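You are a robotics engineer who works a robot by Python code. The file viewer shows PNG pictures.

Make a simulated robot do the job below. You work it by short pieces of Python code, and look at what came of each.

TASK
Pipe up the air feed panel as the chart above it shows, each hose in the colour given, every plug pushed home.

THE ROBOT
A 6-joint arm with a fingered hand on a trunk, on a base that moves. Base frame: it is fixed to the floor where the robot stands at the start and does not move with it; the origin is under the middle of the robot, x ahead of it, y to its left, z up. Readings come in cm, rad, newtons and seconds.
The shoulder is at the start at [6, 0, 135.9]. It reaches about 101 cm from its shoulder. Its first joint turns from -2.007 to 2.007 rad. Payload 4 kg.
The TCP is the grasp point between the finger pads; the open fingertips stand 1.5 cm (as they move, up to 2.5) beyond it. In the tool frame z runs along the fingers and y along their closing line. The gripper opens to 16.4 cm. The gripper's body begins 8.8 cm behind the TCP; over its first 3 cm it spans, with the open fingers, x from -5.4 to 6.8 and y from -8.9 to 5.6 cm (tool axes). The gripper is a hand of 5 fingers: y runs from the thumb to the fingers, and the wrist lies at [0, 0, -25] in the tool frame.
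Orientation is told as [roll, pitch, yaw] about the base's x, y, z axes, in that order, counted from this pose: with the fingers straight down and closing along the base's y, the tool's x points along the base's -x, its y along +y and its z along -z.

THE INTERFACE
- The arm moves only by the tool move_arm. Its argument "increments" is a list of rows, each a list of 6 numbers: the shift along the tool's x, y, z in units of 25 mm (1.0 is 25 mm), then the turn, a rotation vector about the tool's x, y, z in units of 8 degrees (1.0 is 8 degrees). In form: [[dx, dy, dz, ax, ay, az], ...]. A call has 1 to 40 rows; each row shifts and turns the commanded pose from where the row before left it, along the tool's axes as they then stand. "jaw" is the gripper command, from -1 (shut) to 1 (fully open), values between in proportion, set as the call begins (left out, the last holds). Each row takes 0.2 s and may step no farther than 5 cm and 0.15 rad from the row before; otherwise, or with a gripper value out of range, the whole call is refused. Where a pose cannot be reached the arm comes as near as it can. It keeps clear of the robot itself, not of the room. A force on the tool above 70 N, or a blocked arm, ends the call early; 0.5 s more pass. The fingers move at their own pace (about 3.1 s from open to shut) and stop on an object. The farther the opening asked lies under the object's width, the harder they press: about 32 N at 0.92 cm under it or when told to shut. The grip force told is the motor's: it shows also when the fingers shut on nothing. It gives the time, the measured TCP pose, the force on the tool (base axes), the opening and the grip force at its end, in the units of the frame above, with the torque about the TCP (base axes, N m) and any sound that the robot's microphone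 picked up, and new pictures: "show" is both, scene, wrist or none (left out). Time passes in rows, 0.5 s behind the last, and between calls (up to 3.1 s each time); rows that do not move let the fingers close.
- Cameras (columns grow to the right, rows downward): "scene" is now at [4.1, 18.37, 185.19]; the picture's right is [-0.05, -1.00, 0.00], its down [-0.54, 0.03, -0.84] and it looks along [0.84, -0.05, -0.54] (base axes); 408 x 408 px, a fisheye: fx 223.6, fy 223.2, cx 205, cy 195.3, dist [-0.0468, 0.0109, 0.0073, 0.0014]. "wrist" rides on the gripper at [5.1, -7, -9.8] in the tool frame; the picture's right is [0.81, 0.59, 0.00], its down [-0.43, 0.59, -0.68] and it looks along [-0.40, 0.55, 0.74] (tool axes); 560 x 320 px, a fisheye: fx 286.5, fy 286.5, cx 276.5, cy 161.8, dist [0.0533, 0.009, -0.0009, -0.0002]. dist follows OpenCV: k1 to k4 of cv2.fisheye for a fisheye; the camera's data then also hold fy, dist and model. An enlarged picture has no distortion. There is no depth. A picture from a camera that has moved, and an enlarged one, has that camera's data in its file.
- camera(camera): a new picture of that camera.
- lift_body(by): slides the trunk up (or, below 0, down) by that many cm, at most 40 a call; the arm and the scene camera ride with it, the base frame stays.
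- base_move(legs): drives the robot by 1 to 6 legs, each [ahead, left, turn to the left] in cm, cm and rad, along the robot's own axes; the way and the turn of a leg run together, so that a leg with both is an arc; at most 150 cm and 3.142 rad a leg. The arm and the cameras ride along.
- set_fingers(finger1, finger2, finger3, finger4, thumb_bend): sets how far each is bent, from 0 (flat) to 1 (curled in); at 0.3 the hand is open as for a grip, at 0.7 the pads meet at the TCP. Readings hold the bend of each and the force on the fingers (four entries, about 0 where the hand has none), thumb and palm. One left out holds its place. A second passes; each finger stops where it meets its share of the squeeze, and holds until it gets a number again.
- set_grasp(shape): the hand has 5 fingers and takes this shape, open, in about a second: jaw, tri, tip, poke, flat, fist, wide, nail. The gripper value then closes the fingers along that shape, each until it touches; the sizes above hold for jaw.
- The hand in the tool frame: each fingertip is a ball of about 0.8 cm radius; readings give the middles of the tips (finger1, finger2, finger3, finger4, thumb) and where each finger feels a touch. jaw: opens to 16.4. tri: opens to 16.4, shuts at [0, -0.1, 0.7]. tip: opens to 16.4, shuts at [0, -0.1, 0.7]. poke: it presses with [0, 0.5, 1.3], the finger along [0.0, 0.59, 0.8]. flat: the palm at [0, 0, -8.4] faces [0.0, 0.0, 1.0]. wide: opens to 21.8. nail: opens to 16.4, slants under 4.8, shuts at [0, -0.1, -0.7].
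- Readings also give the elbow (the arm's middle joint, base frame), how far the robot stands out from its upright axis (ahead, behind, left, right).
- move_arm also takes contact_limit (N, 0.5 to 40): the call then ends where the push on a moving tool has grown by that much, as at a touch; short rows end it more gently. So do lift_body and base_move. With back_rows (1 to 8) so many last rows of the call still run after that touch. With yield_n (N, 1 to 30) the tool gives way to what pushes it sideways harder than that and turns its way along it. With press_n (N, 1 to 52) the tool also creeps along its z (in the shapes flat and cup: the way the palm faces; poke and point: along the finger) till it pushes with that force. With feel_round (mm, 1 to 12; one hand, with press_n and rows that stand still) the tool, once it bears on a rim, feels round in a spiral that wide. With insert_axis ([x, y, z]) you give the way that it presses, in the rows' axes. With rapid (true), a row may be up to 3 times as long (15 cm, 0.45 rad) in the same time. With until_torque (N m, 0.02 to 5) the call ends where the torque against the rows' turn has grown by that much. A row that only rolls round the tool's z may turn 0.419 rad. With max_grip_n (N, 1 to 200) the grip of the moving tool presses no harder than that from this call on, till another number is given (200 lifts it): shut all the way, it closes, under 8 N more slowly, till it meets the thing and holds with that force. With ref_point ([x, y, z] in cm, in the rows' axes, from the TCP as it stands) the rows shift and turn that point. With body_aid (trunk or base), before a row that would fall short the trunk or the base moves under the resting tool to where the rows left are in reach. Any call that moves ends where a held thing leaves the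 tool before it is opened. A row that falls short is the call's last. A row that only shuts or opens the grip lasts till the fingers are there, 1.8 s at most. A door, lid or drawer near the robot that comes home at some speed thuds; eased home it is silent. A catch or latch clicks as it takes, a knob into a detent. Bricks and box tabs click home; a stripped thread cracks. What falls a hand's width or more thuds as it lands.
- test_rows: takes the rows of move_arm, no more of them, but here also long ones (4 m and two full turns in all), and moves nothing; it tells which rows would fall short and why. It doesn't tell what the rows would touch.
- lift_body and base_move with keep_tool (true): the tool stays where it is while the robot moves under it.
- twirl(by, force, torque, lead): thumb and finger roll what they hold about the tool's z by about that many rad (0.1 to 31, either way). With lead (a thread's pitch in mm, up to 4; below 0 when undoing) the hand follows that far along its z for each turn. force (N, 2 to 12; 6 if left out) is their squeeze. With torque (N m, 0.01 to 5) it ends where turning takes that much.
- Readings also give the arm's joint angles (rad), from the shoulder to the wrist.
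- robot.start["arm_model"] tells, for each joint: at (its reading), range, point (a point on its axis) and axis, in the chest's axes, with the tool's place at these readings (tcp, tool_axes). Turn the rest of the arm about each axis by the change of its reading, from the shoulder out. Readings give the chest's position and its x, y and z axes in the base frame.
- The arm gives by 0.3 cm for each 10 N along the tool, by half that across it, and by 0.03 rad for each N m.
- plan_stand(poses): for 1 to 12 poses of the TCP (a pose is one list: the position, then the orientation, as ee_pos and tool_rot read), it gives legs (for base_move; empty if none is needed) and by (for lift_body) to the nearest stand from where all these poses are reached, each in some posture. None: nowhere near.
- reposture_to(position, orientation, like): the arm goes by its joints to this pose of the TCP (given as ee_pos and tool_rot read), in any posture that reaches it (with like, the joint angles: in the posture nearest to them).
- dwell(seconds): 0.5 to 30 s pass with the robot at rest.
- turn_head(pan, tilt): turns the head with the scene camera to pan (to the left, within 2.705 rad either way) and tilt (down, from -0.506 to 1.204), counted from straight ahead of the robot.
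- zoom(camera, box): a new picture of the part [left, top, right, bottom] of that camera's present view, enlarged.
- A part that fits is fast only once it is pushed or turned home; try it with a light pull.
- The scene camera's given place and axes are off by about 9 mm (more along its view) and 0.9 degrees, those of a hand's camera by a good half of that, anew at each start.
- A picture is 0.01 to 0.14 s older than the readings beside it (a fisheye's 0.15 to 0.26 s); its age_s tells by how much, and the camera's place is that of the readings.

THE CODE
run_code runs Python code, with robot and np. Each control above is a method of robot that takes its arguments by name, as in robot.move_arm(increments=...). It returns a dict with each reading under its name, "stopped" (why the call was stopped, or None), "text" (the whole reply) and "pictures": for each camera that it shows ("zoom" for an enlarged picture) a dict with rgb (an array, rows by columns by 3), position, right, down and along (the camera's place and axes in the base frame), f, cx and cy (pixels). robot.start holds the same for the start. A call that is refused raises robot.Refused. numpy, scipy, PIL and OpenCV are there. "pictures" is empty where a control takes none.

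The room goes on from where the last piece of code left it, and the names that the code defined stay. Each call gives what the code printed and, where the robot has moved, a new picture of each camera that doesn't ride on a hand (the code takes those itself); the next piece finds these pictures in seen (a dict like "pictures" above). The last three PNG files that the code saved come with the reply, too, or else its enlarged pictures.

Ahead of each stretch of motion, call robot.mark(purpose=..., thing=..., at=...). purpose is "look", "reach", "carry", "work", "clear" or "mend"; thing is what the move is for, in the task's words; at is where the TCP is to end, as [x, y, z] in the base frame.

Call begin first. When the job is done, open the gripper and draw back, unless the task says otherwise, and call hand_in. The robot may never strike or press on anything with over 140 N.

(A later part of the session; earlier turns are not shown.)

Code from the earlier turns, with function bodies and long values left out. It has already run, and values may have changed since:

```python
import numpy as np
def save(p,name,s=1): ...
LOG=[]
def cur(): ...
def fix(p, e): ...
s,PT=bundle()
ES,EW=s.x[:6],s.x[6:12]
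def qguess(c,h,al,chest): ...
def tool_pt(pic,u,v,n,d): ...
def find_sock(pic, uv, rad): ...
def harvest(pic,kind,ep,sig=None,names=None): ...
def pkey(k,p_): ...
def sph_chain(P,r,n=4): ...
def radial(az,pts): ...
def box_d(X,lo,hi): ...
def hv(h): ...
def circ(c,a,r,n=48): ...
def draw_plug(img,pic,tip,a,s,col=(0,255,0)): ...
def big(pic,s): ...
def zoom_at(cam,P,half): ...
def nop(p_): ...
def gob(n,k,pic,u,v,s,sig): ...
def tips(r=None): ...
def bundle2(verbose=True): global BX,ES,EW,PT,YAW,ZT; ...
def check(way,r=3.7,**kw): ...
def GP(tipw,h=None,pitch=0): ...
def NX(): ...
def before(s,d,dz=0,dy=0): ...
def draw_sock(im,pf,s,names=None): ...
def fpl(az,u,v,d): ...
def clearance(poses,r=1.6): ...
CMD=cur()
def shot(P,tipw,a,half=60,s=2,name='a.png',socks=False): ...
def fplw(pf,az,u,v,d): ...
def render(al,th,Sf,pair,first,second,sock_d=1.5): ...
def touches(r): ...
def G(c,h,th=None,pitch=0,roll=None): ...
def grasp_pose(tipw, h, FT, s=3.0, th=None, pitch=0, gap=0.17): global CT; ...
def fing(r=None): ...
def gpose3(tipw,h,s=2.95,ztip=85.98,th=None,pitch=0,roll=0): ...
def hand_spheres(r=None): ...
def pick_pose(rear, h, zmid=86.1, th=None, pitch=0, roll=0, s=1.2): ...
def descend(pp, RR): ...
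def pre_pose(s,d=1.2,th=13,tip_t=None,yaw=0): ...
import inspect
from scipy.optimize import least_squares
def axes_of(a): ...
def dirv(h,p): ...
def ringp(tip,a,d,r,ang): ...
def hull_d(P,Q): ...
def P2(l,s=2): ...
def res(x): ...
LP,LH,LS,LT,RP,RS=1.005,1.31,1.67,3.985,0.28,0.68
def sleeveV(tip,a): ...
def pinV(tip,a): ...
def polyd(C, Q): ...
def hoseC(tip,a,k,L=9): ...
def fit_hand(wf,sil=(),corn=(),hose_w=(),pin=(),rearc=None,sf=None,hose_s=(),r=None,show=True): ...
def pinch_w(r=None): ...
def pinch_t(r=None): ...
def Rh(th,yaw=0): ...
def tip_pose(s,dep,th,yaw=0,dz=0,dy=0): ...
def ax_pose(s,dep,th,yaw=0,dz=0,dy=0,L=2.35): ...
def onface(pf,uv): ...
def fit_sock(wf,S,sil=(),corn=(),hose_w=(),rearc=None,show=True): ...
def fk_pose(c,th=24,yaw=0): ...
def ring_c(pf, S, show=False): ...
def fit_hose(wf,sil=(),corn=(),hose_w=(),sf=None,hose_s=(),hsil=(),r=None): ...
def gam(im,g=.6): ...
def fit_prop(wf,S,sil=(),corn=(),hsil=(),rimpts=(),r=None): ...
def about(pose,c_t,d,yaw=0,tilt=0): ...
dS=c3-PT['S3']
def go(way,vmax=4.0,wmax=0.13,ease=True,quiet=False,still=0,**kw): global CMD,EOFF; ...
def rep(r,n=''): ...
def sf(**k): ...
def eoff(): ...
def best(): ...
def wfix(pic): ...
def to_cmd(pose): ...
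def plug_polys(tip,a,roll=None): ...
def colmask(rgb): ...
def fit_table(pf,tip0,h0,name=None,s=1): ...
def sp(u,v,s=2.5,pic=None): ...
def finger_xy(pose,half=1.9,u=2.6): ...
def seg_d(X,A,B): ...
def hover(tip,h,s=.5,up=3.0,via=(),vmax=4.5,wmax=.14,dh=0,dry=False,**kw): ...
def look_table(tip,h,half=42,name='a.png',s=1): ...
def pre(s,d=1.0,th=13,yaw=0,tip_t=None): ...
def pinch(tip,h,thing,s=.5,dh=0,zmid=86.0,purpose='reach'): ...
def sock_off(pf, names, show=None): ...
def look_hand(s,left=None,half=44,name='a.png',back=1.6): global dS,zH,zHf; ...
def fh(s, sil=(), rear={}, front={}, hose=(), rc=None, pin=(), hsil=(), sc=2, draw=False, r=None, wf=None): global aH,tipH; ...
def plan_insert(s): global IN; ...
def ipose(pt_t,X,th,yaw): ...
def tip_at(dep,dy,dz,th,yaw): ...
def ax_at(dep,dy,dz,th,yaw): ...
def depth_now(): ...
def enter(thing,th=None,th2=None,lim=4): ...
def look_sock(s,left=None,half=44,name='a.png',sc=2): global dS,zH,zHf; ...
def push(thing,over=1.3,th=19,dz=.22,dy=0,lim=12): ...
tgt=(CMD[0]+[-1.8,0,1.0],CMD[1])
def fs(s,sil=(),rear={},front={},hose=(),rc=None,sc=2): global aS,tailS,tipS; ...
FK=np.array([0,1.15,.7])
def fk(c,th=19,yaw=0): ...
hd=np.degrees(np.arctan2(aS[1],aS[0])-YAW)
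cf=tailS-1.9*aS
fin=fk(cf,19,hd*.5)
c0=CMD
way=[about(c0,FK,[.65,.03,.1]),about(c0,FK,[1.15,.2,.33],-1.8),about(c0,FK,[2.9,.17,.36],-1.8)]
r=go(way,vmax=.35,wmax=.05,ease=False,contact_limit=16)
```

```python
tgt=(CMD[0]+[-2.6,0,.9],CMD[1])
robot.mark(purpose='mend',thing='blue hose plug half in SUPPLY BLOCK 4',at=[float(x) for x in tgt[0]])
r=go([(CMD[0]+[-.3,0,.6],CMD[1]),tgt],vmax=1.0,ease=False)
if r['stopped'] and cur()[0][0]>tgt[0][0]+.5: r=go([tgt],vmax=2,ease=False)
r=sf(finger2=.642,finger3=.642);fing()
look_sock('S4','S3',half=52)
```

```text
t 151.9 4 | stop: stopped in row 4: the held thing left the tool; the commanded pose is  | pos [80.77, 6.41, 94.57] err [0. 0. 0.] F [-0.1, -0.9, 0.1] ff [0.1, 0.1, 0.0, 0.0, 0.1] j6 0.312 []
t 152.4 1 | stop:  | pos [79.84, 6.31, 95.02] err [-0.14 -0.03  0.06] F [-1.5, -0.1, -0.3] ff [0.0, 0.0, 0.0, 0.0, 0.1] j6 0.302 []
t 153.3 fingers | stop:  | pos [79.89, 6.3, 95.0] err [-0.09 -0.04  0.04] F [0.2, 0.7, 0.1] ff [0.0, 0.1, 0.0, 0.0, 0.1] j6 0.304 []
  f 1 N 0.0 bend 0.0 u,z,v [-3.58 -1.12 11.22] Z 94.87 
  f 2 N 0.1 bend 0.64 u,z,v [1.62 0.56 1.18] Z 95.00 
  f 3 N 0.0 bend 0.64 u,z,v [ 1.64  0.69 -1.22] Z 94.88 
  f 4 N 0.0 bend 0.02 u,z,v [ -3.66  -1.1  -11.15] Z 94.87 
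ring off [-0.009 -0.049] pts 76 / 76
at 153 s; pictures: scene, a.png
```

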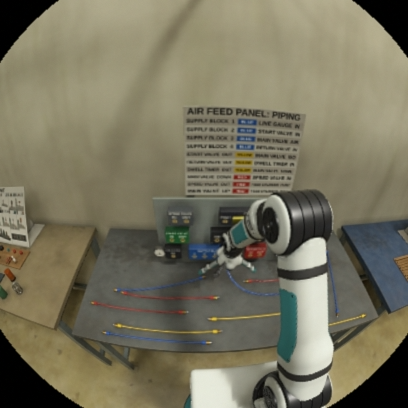

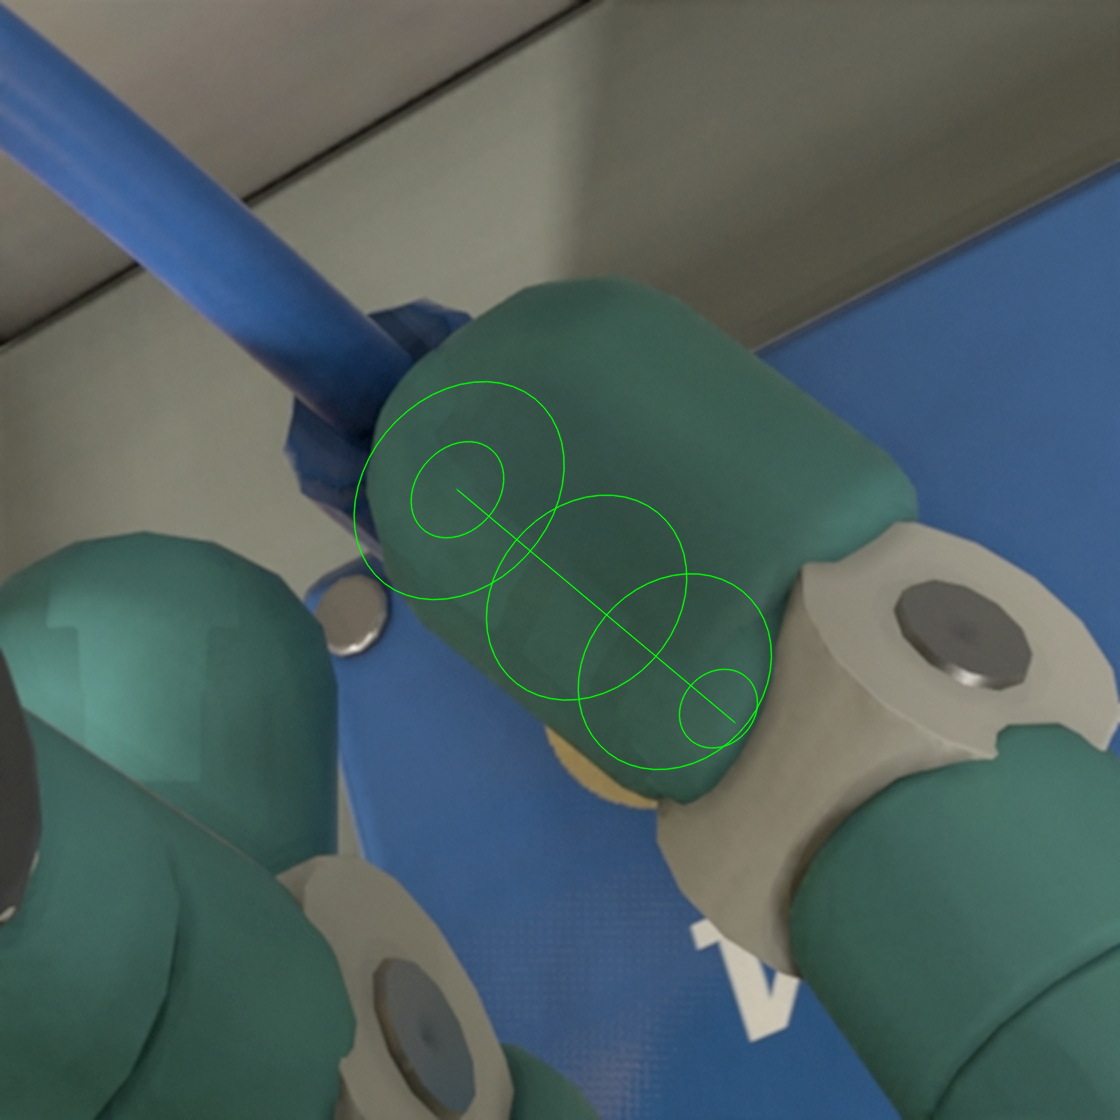

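```python
exec(inspect.getsource(fit_sock).replace("out.append(x[1:3]/.07)","out.append(x[1:3]/.06);out.append([(x[0]-DEP0)/SDEP])"))
DEP0,SDEP=.48,.08
o=fs('S4',sil=[(368,314),(423,299),(470,315),(294,398),(286,447),(300,490),(340,524),(380,557)],hose=[(40,110),(170,218),(300,332)],rc=(385,405))
FK=np.array([0,1.63,.63])
hd=np.degrees(np.arctan2(aS[1],aS[0])-YAW)
cf=tailS-1.05*aS;cf[2]=tailS[2]-.05
fin=fk(cf,19,hd*.5);print(fin[0]-CMD[0])
way=[(fin[0]+[0,0,1.],fin[1]),fin,about(fin,FK,[.85,.85*aS[1],0])]
robot.mark(purpose='work',thing='blue hose plug home into SUPPLY BLOCK 4',at=[float(x) for x in way[-1][0]])
r=go(way,vmax=.5,ease=False,contact_limit=5);fing()
look_sock('S4','S3',half=44);print(pinch_w()-PT['S4']-dS)
```

```text
depth 0.40 dy 0.01 dz -0.03 head 0.5 pitch 6.5 sd [0.072 0.047 0.056 1.05  1.779] rms 0.60
tail rel [-3.56 -0.02 -0.44]
[-0.075  0.028 -1.736]
t 155.0 6 | stop:  | pos [80.77, 6.38, 93.38] err [0.01 0.   0.15] F [-2.4, 0.0, 0.2] ff [0.1, 1.2, 1.1, 0.0, 0.1] j6 0.29 []
  f 1 N 0.1 bend 0.0 u,z,v [-3.58 -1.12 11.22] Z 93.25 
  f 2 N 1.2 bend 0.64 u,z,v [1.53 0.6  1.19] Z 93.31 touch [1.86 0.66 0.67] Z 93.37
  f 3 N 1.1 bend 0.64 u,z,v [ 1.59  0.74 -1.29] Z 93.20 touch [ 1.91  0.72 -0.68] Z 93.33
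  f 4 N 0.0 bend 0.02 u,z,v [ -3.66  -1.1  -11.15] Z 93.23 
ring off [0.067 0.158] pts 83 / 100
[-3.704 -0.1   -0.634]
at 155 s; pictures: scene, a.png
```

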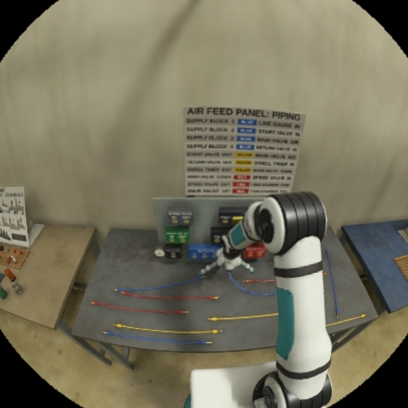

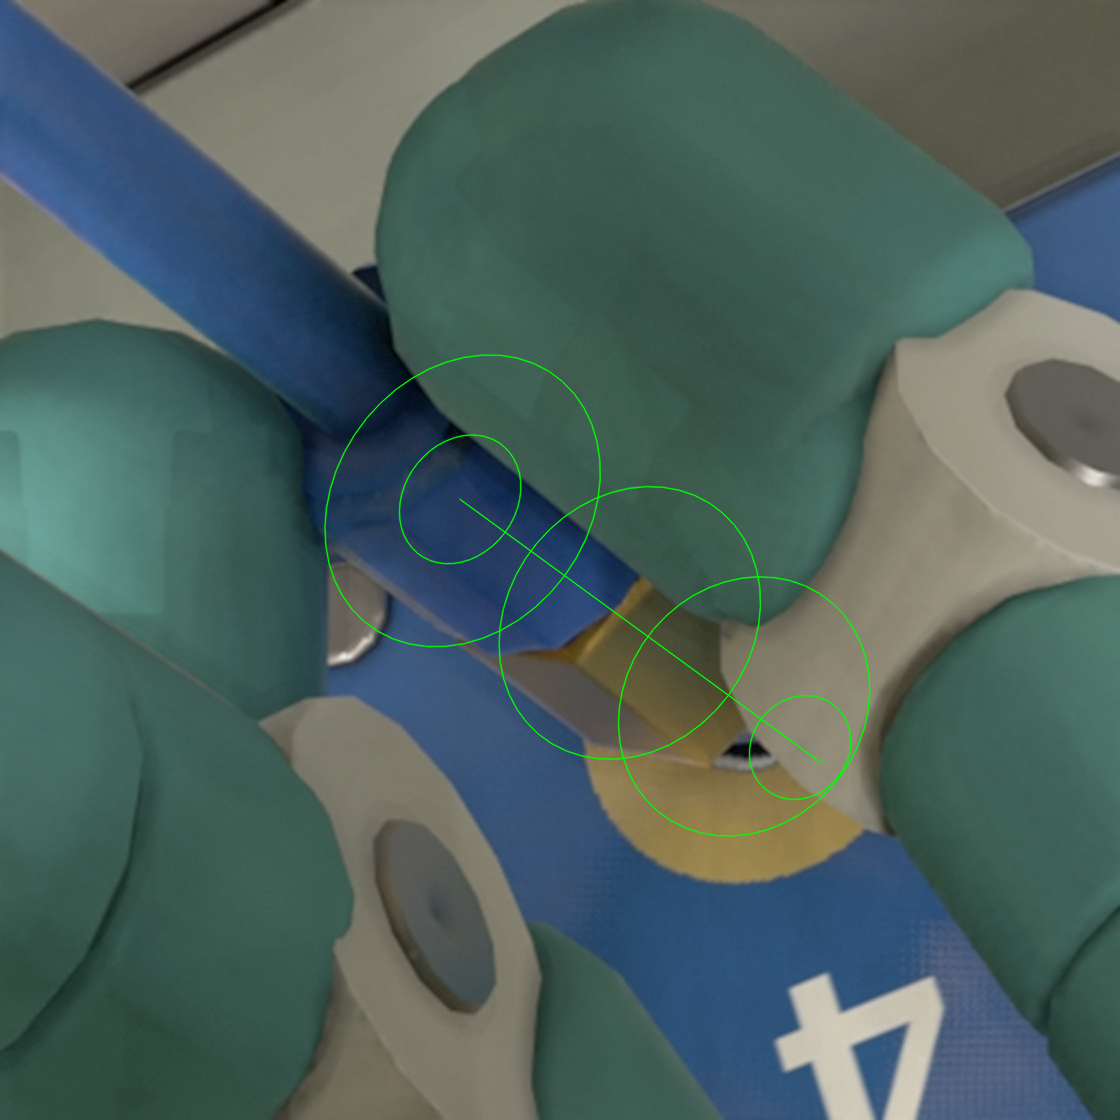

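```python
r=go([about(CMD,FK,[-.75,0,.18])],vmax=1,ease=False)
r=sf(finger2=.676,finger3=.676);fing()
print(pinch_w()-PT['S4'])
look_sock('S4','S3',half=44)
```

```text
t 155.7 1 | stop:  | pos [79.94, 6.42, 93.47] err [-0.07  0.04  0.06] F [0.4, -0.6, 0.3] ff [0.1, 0.0, 0.1, 0.1, 0.1] j6 0.278 []
t 156.7 fingers | stop:  | pos [79.9, 6.42, 93.47] err [-0.11  0.04  0.06] F [-0.1, -0.8, 0.1] ff [0.0, 0.0, 0.0, 0.1, 0.0] j6 0.279 []
  f 1 N 0.0 bend 0.0 u,z,v [-3.58 -1.12 11.22] Z 93.34 
  f 2 N 0.0 bend 0.67 u,z,v [1.03 0.55 0.88] Z 93.29 
  f 3 N 0.0 bend 0.66 u,z,v [ 1.15  0.73 -1.02] Z 93.16 
  f 4 N 0.1 bend 0.02 u,z,v [ -3.66  -1.1  -11.15] Z 93.32 
[-5.026 -0.012 -0.51 ]
ring off [ 0.095 -0.121] pts 93 / 93
at 157 s; pictures: scene, a.png
```

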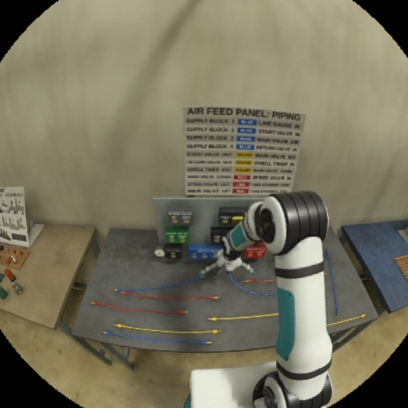

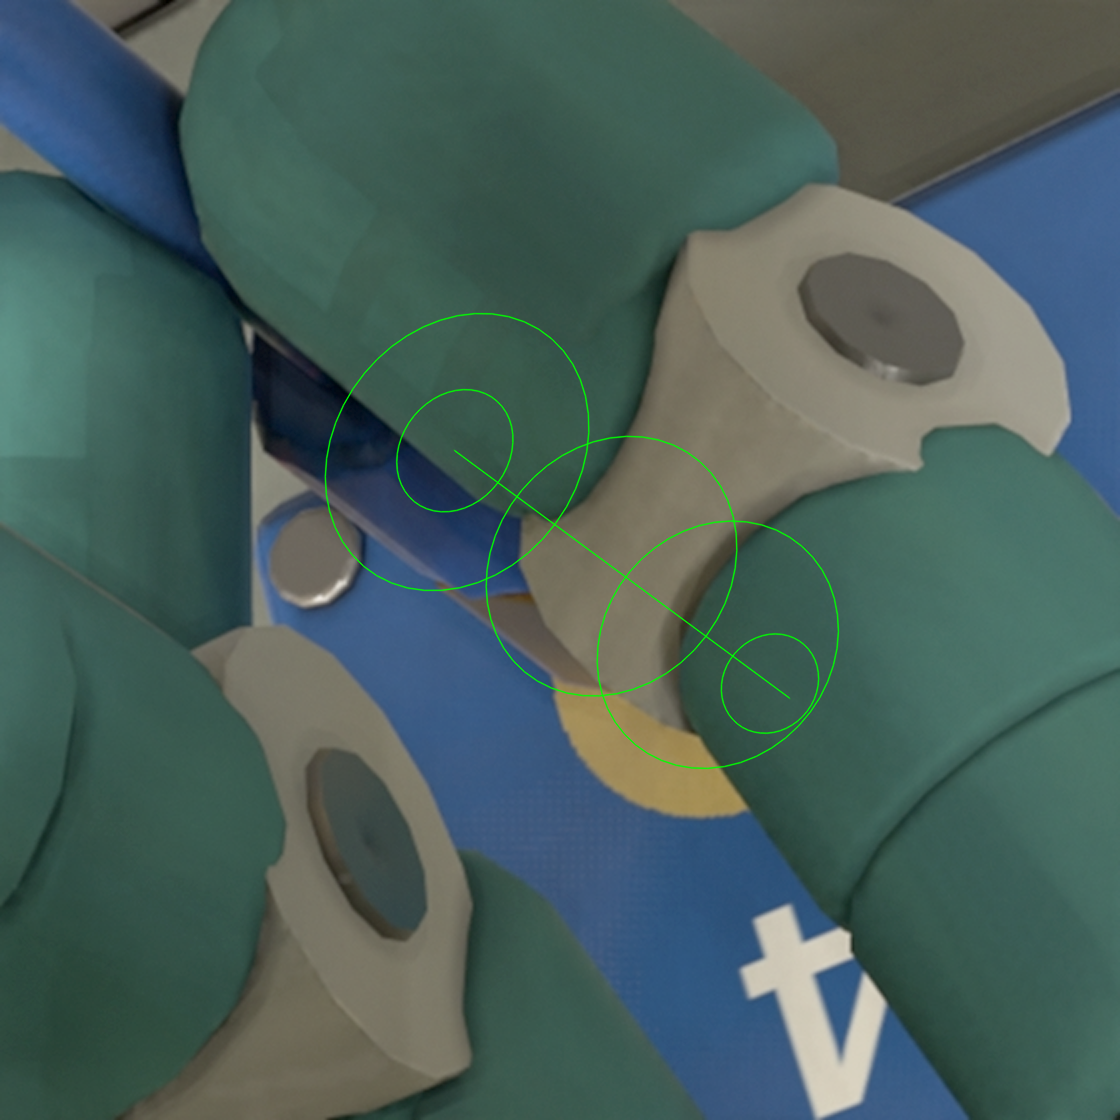

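```python
r=sf(finger2=.692,finger3=.692);fing();print(pinch_w()-PT['S4'])
look_sock('S4','S3',half=44,name='b.png',sc=1.5)
FK=pinch_t();gap=-(pinch_w()-PT['S4'])@NX()-3.5-.7
way=[about(CMD,FK,[gap+.45,-.03,.1])]
r=go(way,vmax=.4,ease=False,contact_limit=5);fing()
look_sock('S4','S3',half=44,sc=1.5);print(pinch_w()-PT['S4']-dS)
```

```text
t 157.6 fingers | stop:  | pos [79.95, 6.42, 93.48] err [-0.06  0.04  0.07] F [1.1, -0.5, -0.1] ff [0.0, 0.0, 0.1, 0.1, 0.1] j6 0.278 []
  f 1 N 0.0 bend 0.0 u,z,v [-3.58 -1.12 11.22] Z 93.34 
  f 2 N 0.0 bend 0.67 u,z,v [0.97 0.74 0.82] Z 93.10 
  f 3 N 0.1 bend 0.66 u,z,v [ 1.14  0.75 -1.01] Z 93.15 
  f 4 N 0.1 bend 0.02 u,z,v [ -3.66  -1.1  -11.15] Z 93.32 
[-4.974 -0.037 -0.608]
ring off [ 0.092 -0.133] pts 89 / 89
t 159.1 4 | stop: stopped in row 4: the force on the tool changed by as much as was aske | pos [80.73, 6.52, 93.43] err [0. 0. 0.] F [-2.2, 0.5, -0.4] ff [0.0, 0.0, 0.0, 0.0, 0.0] j6 0.304 []
  f 1 N 0.0 bend 0.0 u,z,v [-3.58 -1.12 11.22] Z 93.30 
  f 2 N 0.0 bend 0.7 u,z,v [0.48 0.61 0.92] Z 93.00 
  f 3 N 0.0 bend 0.69 u,z,v [ 0.6   0.76 -0.93] Z 92.91 
  f 4 N 0.0 bend 0.02 u,z,v [ -3.66  -1.1  -11.15] Z 93.34 
ring off [0.108 0.052] pts 91 / 91
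[-4.707  0.052 -0.832]
at 159 s; pictures: scene, b.png, a.png
```

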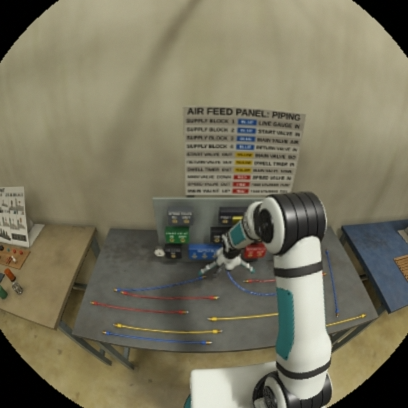

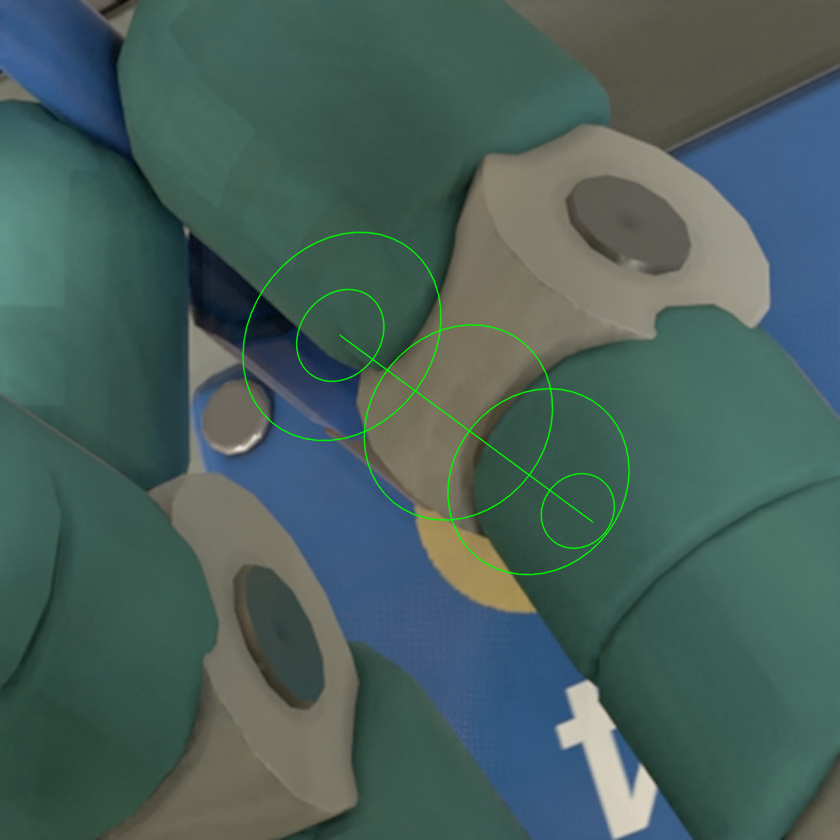

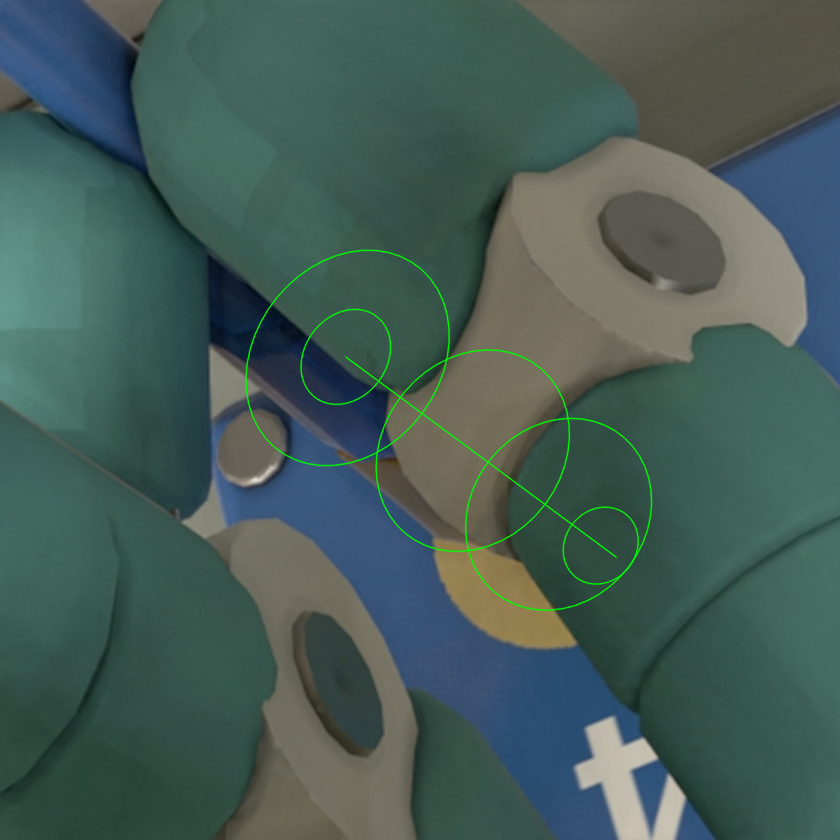

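```python
def step(d,lim=10,**kw):
    r=go([about(CMD,FK,d,**kw)],vmax=.45,ease=False,contact_limit=lim)
    print('    tips',r['fingertips'][1:3],'touch',(touches(r) or [0,0,0])[1:3],'pinch rel',np.round(pinch_w()-PT['S4'],2));return r
r=step([.35,-.03,.8])
for k in range(5):
    r=step([.5,-.012,0.03])
    if 'click' in r['text'] or r['wrist_force'][0]<-22 or r['fingertips'][1][1]>1.2 or abs((pinch_w()-PT['S4'])[2])>.45: break
look_sock('S4','S3',half=44,sc=2)
```

```text
t 159.8 2 | stop:  | pos [80.89, 6.3, 94.3] err [-0.19 -0.19  0.07] F [-4.9, -0.7, -0.2] ff [0.0, 0.0, 0.0, 0.1, 0.1] j6 0.325 []
    tips [[0.89, 0.42, 0.54], [-0.92, 0.48, 0.6]] touch [0, 0] pinch rel [-4.67 -0.07  0.17]
t 160.7 2 | stop:  | pos [81.26, 6.3, 94.4] err [-0.32 -0.18  0.14] F [-4.2, -0.2, -0.5] ff [0.1, 0.0, 0.7, 0.0, 0.0] j6 0.333 []
    tips [[0.8, 0.4, 0.41], [-0.92, 0.48, 0.6]] touch [None, [-0.59, 1.18, 0.98]] pinch rel [-4.33 -0.11  0.33]
t 161.8 2 | stop:  | pos [81.51, 6.22, 94.43] err [-0.57 -0.25  0.14] F [-13.6, -1.7, 0.5] ff [0.0, 1.0, 11.5, 0.1, 0.0] j6 0.339 []
    tips [[0.98, 0.41, 0.62], [-0.67, 0.81, 0.56]] touch [[0.93, 1.06, 1.2], [-0.25, 1.12, 1.47]] pinch rel [-3.89  0.02  0.33]
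t 162.7 2 | stop:  | pos [81.86, 6.39, 94.7] err [-0.72 -0.06  0.38] F [-14.2, -2.0, 3.1] ff [0.1, 13.0, 7.7, 0.0, 0.0] j6 0.349 []
    tips [[0.74, 0.05, 0.37], [-0.93, 1.72, 1.2]] touch [[0.59, 0.59, 1.07], [-0.49, 1.75, 1.75]] pinch rel [-3.22 -0.06  0.5 ]
ring off [ 0.033 -0.001] pts 72 / 72
at 163 s; pictures: scene, a.png
```

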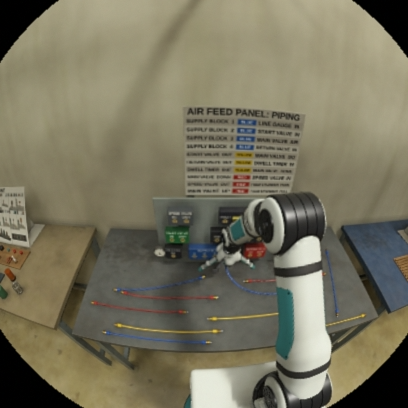

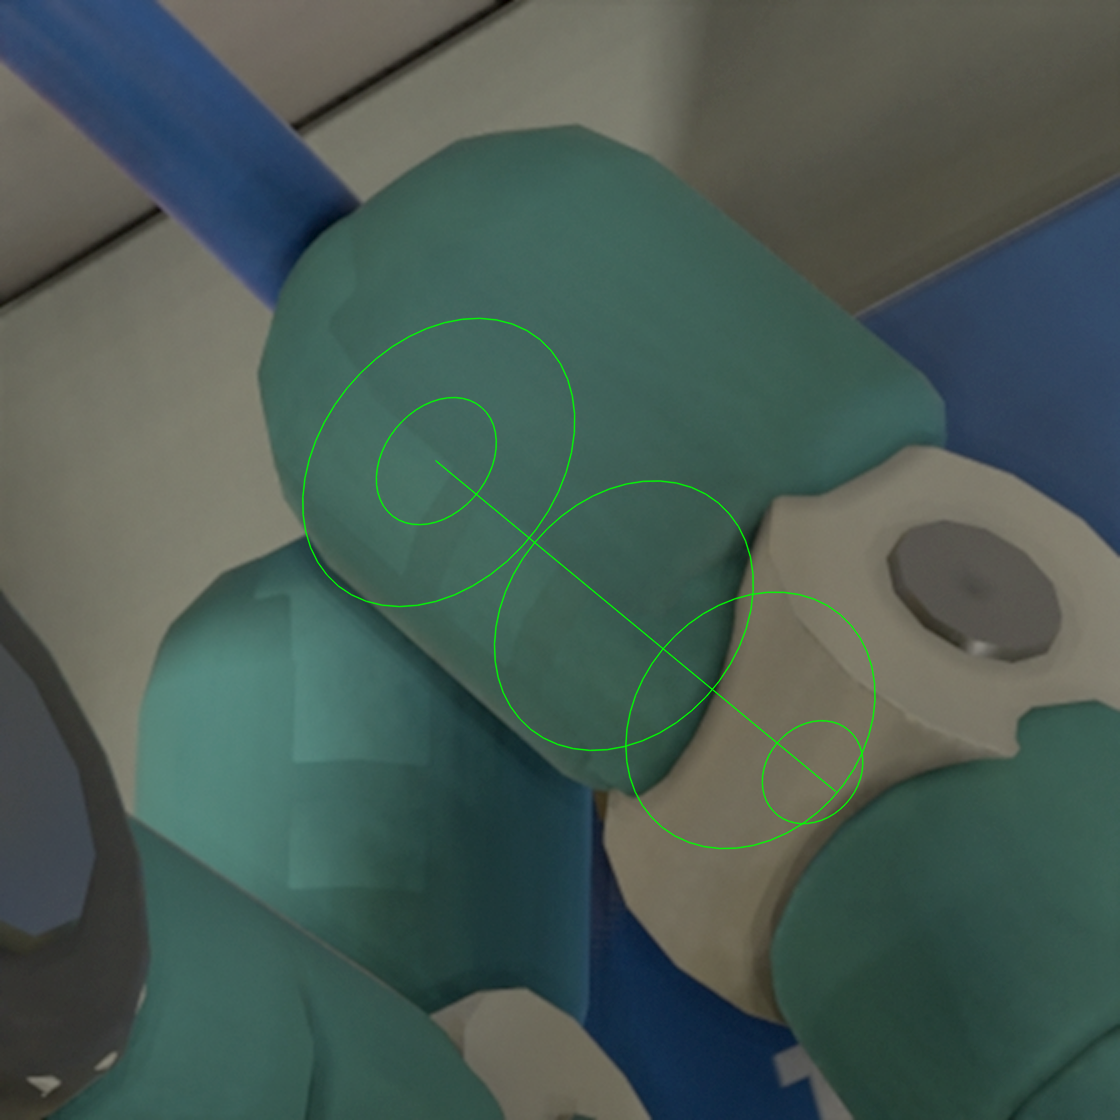

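```python
tgt=(CMD[0]+[-2.6,0,.5],CMD[1])
robot.mark(purpose='mend',thing='blue hose plug half in SUPPLY BLOCK 4',at=[float(x) for x in tgt[0]])
r=go([(CMD[0]+[-.7,0,.6],CMD[1]),tgt],vmax=1.0,ease=False)
if r['stopped'] and cur()[0][0]>tgt[0][0]+1.0: r=go([tgt],vmax=2,ease=False)
r=sf(finger2=.62,finger3=.62);fing()
look_sock('S4','S3',half=52)
```

```text
t 164.1 3 | stop: stopped in row 3: the held thing left the tool; the commanded pose is  | pos [80.57, 6.31, 95.16] err [0. 0. 0.] F [-0.1, -0.2, 1.3] ff [0.1, 0.1, 2.9, 0.0, 0.0] j6 0.318 []
t 165.4 fingers | stop:  | pos [80.56, 6.32, 95.11] err [-0.01  0.01 -0.05] F [0.0, -0.4, 0.3] ff [0.1, 0.1, 0.0, 0.0, 0.1] j6 0.318 []
  f 1 N 0.1 bend 0.0 u,z,v [-3.58 -1.12 11.22] Z 95.00 
  f 2 N 0.1 bend 0.62 u,z,v [1.97 0.75 1.44] Z 95.04 
  f 3 N 0.0 bend 0.62 u,z,v [ 1.96  0.72 -1.41] Z 95.07 
  f 4 N 0.0 bend 0.02 u,z,v [ -3.66  -1.1  -11.15] Z 94.96 
ring off [0.021 0.083] pts 72 / 86
at 165 s; pictures: scene, a.png
```

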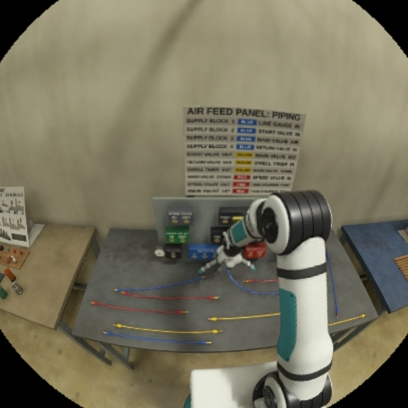

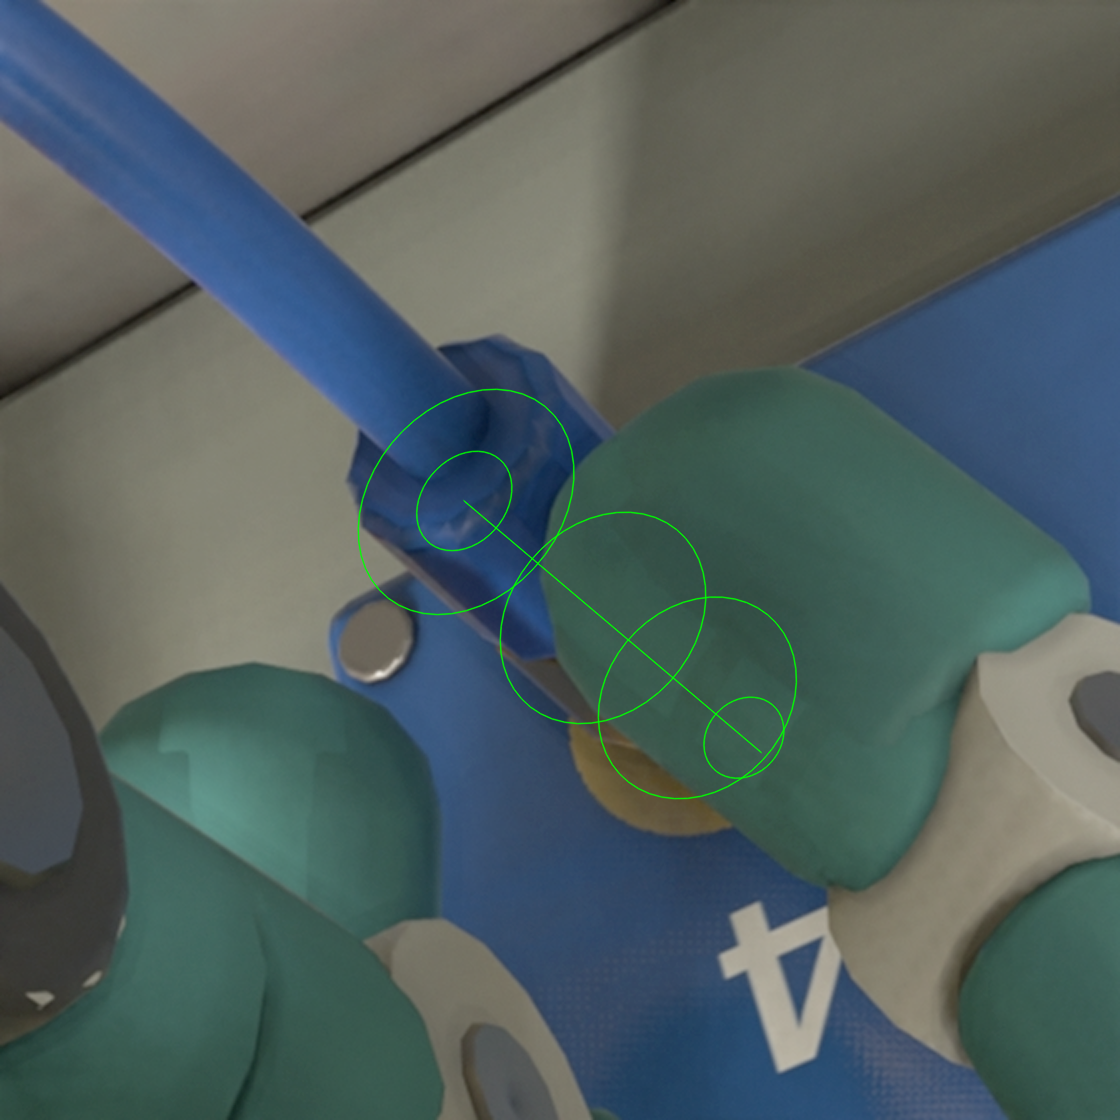

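```python
o=fs('S4',sil=[(440,347),(497,335),(545,355),(610,432),(360,430),(348,478),(362,525),(430,590),(490,645)],rear={1:(503,656)},front={1:(592,738)},hose=[(40,85),(190,210),(350,352)],rc=(440,430))
FK=np.array([0,.6,.65])
cf=tailS-2.1*aS;cf[2]-=1.45;cf[1]-=.08
fin=fk(cf,19,0);print(fin[0]-CMD[0])
r=go([(np.r_[fin[0][:2]+[.3,0],CMD[0][2]-1.2],fin[1]),fin],vmax=1.8,ease=True)
assert not r['stopped']
r=sf(finger2=.703,finger3=.703);fing()
S=PT['S4']+dS;now=pinch_w();tg=S-4.75*NX()+[0,0,-1.05];print(now-S)
r=go([about(CMD,FK,(tg-now)*[.2,.6,.6]),about(CMD,FK,tg-now)],vmax=.8,ease=False,contact_limit=5,still=1);fing()
look_sock('S4','S3',half=44);print(pinch_w()-PT['S4']-dS)
```

```text
depth 0.50 dy 0.05 dz -0.04 head -3.9 pitch 0.0 sd [0.065 0.031 0.048 0.645 1.199] rms 0.57
tail rel [-3.48  0.29 -0.04]
[-0.743  0.42  -2.363]
t 166.4 3 | stop:  | pos [79.66, 6.86, 92.72] err [-0.17  0.13 -0.08] F [-0.3, -0.1, -0.5] ff [0.0, 0.0, 0.0, 0.0, 0.1] j6 0.269 []
t 167.6 fingers | stop:  | pos [79.9, 6.74, 93.0] err [0.07 0.01 0.2 ] F [3.5, -0.1, 0.8] ff [0.0, 0.0, 0.1, 0.0, 0.0] j6 0.267 []
  f 1 N 0.0 bend 0.0 u,z,v [-3.58 -1.12 11.22] Z 92.87 
  f 2 N 0.0 bend 0.67 u,z,v [1.05 0.87 0.81] Z 92.53 
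  f 3 N 0.1 bend 0.65 u,z,v [ 1.14  0.99 -1.01] Z 92.44 
  f 4 N 0.0 bend 0.02 u,z,v [ -3.66  -1.1  -11.15] Z 92.83 
[-4.927  0.24  -1.332]
t 168.3 2 | stop:  | pos [79.98, 6.69, 93.1] err [-0.03  0.08  0.02] F [2.1, 0.2, 0.5] ff [0.1, 0.0, 0.0, 0.2, 0.0] j6 0.274 []
  f 1 N 0.1 bend 0.0 u,z,v [-3.58 -1.12 11.22] Z 92.98 
  f 2 N 0.0 bend 0.67 u,z,v [0.89 0.86 0.86] Z 92.58 
  f 3 N 0.0 bend 0.66 u,z,v [ 0.99  1.05 -0.98] Z 92.43 
  f 4 N 0.2 bend 0.02 u,z,v [ -3.66  -1.1  -11.15] Z 92.94 
ring off [ 0.005 -0.001] pts 89 / 93
[-4.985  0.249 -1.226]
at 168 s; pictures: scene, a.png
```

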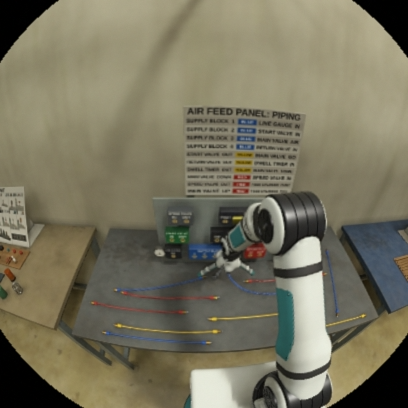

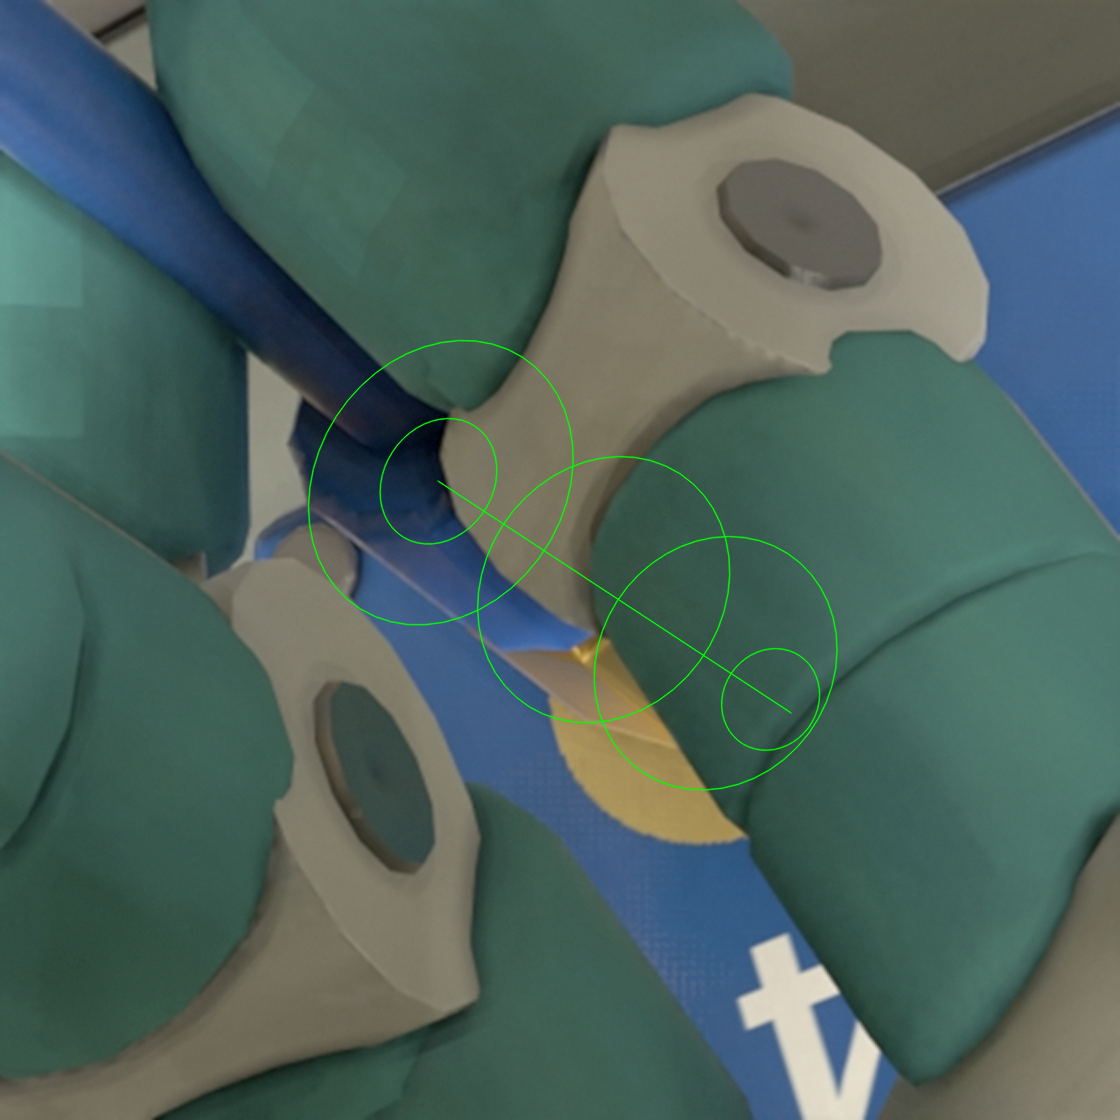

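```python
SDEP=5
o=fs('S4',sil=[(303,400),(290,440),(308,500),(400,572),(490,645)],rear={1:(505,655),0:(590,654)},front={1:(612,733)},hose=[(40,90),(170,205),(320,358)],rc=(400,420));print(np.round(o.fun,1))
for L in LOG[-14:]:
    print(L['clock'],[l for l in L['text'].split('\n') if not any(l.startswith(k) for k in('clock','ee_pos','tool_rot','wrist_force','mean force','torque','grip','shape','bend','finger','touch','joint','elbow','trunk','robot x','stands','chest','head'))])
```

```text
depth 0.95 dy 0.02 dz -0.11 head -0.0 pitch 5.6 sd [0.098 0.038 0.047 0.743 1.136] rms 1.46
tail rel [-3.02  0.02 -0.4 ]
[-0.2  0.4 -1.3 -2.  -0.2 -3.  -1.9  2.9  1.9  1.3  0.3  0.3 -1.2 -0.3  1.1 -2.4  0.4 -1.8  0.1  0.2 -0.3]
155.0 []
155.7 []
156.7 []
157.6 []
159.1 ["stopped in row 4: the force on the tool changed by as much as was asked; the commanded pose now lies on the row's line, as far along as the tool got"]
159.8 []
160.7 []
161.8 []
162.7 []
164.1 ['stopped in row 3: the held thing left the tool; the commanded pose is now the measured one']
165.4 []
166.4 []
167.6 []
168.3 []
at 168 s; pictures: none, as the robot has not moved
```

```python
z=zoom_at('wrist',PT['S4']-1.0*NX()+[0,-.3,.3],18);zq=fix(z,EW);im=gam(big(z,2),.8);save(im,'a.png')
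```

```text
at 172 s; pictures: a.png
```

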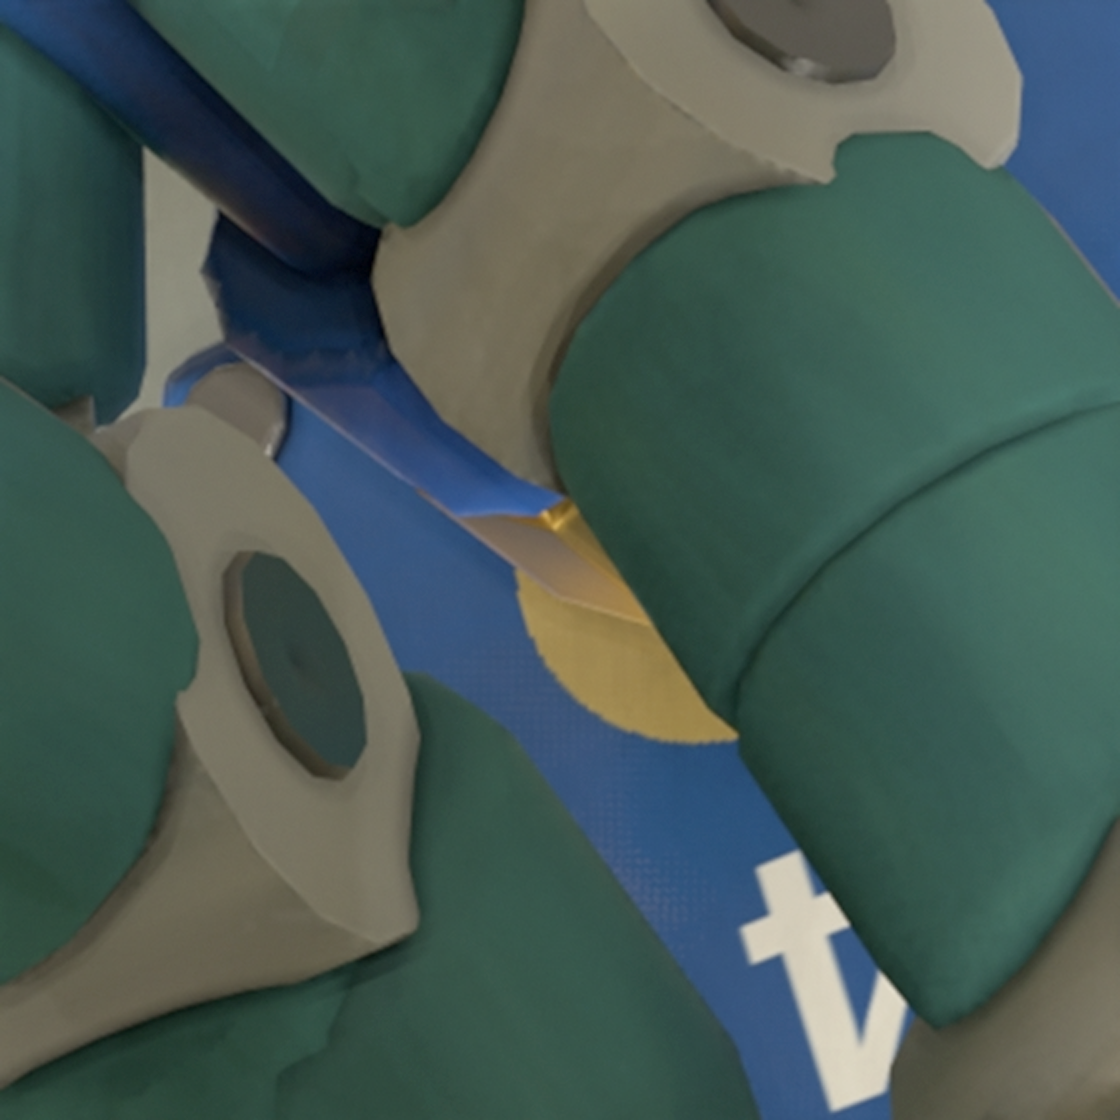

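```python
zHf=zq
pts=np.array([onface(zq,q)-PT['S4'] for q in P2([(517,570),(527,625),(560,690),(620,728),(690,743),(735,738)])])[:,1:]
o=least_squares(lambda x:np.hypot(*(pts-x).T)-.94,[0,0]);print(o.x,o.fun);dS=np.r_[0,o.x]
o=fs('S4',sil=[(218,213),(203,270),(224,341),(320,417),(410,483)],rear={1:(420,490),0:(553,524)},front={1:(558,596)},hose=[(60,15),(190,125)],rc=(325,222));print(np.round(o.fun,1))
```

```text
[0.046 0.029] [-0.009 -0.004  0.018 -0.002 -0.003 -0.005]
depth 0.70 dy 0.03 dz -0.09 head -1.9 pitch 3.6 sd [0.107 0.037 0.048 0.714 1.096] rms 0.89
tail rel [-3.28  0.14 -0.3 ]
[-1.1 -0.3 -0.7 -1.  -0.8 -0.1 -0.1  0.3  1.2  0.9 -0.6  1.3 -0.1  0.6 -2.3  0.5 -1.5  0.  -0.3  0.1]
at 172 s; pictures: none, as the robot has not moved
```

```python
robot.mark(purpose='work',thing='blue hose plug home into SUPPLY BLOCK 4',at=[float(x) for x in CMD[0]+[2,0,.2]])
FK=pinch_t()
r=step([.5,-.06,.22])
for k in range(4):
    r=step([.5,-.012,0.0],lim=12)
    if 'click' in r['text'] or r['wrist_force'][0]<-11 or max(r['fingertips'][1][1],r['fingertips'][2][1])>1.3: break
look_sock('S4','S3',half=36,sc=2)
```

```text
t 173.0 2 | stop:  | pos [80.48, 6.53, 93.35] err [-0.03 -0.02  0.05] F [-2.1, 0.0, -0.6] ff [0.1, 0.0, 0.1, 0.0, 0.1] j6 0.29 []
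    tips [[0.84, 0.51, 0.7], [-1.04, 0.7, 0.76]] touch [0, 0] pinch rel [-4.88  0.06 -0.88]
t 173.8 2 | stop:  | pos [80.9, 6.55, 93.21] err [-0.11  0.01 -0.09] F [-6.1, -0.6, -0.3] ff [0.1, 0.0, 0.0, 0.1, 0.0] j6 0.298 []
    tips [[0.84, 0.32, 0.65], [-0.91, 0.43, 0.71]] touch [0, 0] pinch rel [-4.69  0.15 -1.05]
t 174.6 2 | stop:  | pos [81.34, 6.5, 93.21] err [-0.17 -0.03 -0.09] F [-6.3, 0.0, 0.1] ff [0.0, 0.0, 0.0, 0.0, 0.0] j6 0.307 []
    tips [[0.83, 0.12, 0.52], [-0.95, 0.29, 0.59]] touch [0, 0] pinch rel [-4.45  0.08 -0.98]
t 175.6 2 | stop:  | pos [81.82, 6.4, 93.19] err [-0.19 -0.11 -0.11] F [-9.8, -0.4, -0.2] ff [0.0, 2.9, 3.9, 0.0, 0.0] j6 0.318 ['heard: snap']
    tips [[0.82, 0.44, 0.63], [-0.75, 0.48, 0.69]] touch [[0.67, 1.47, 0.13], [-0.63, 1.44, 0.18]] pinch rel [-3.7   0.07 -1.02]
t 176.6 2 | stop:  | pos [82.23, 6.47, 93.37] err [-0.28 -0.03  0.07] F [-11.3, -0.1, 1.3] ff [0.0, 6.3, 6.6, 0.0, 0.1] j6 0.326 []
    tips [[0.57, 0.01, 0.52], [-0.82, 0.07, 0.59]] touch [[0.58, 1.16, -0.03], [-0.67, 1.01, 0.16]] pinch rel [-3.72 -0.01 -0.88]
ring off [-0.018 -0.008] pts 78 / 82
at 177 s; pictures: scene, a.png
```

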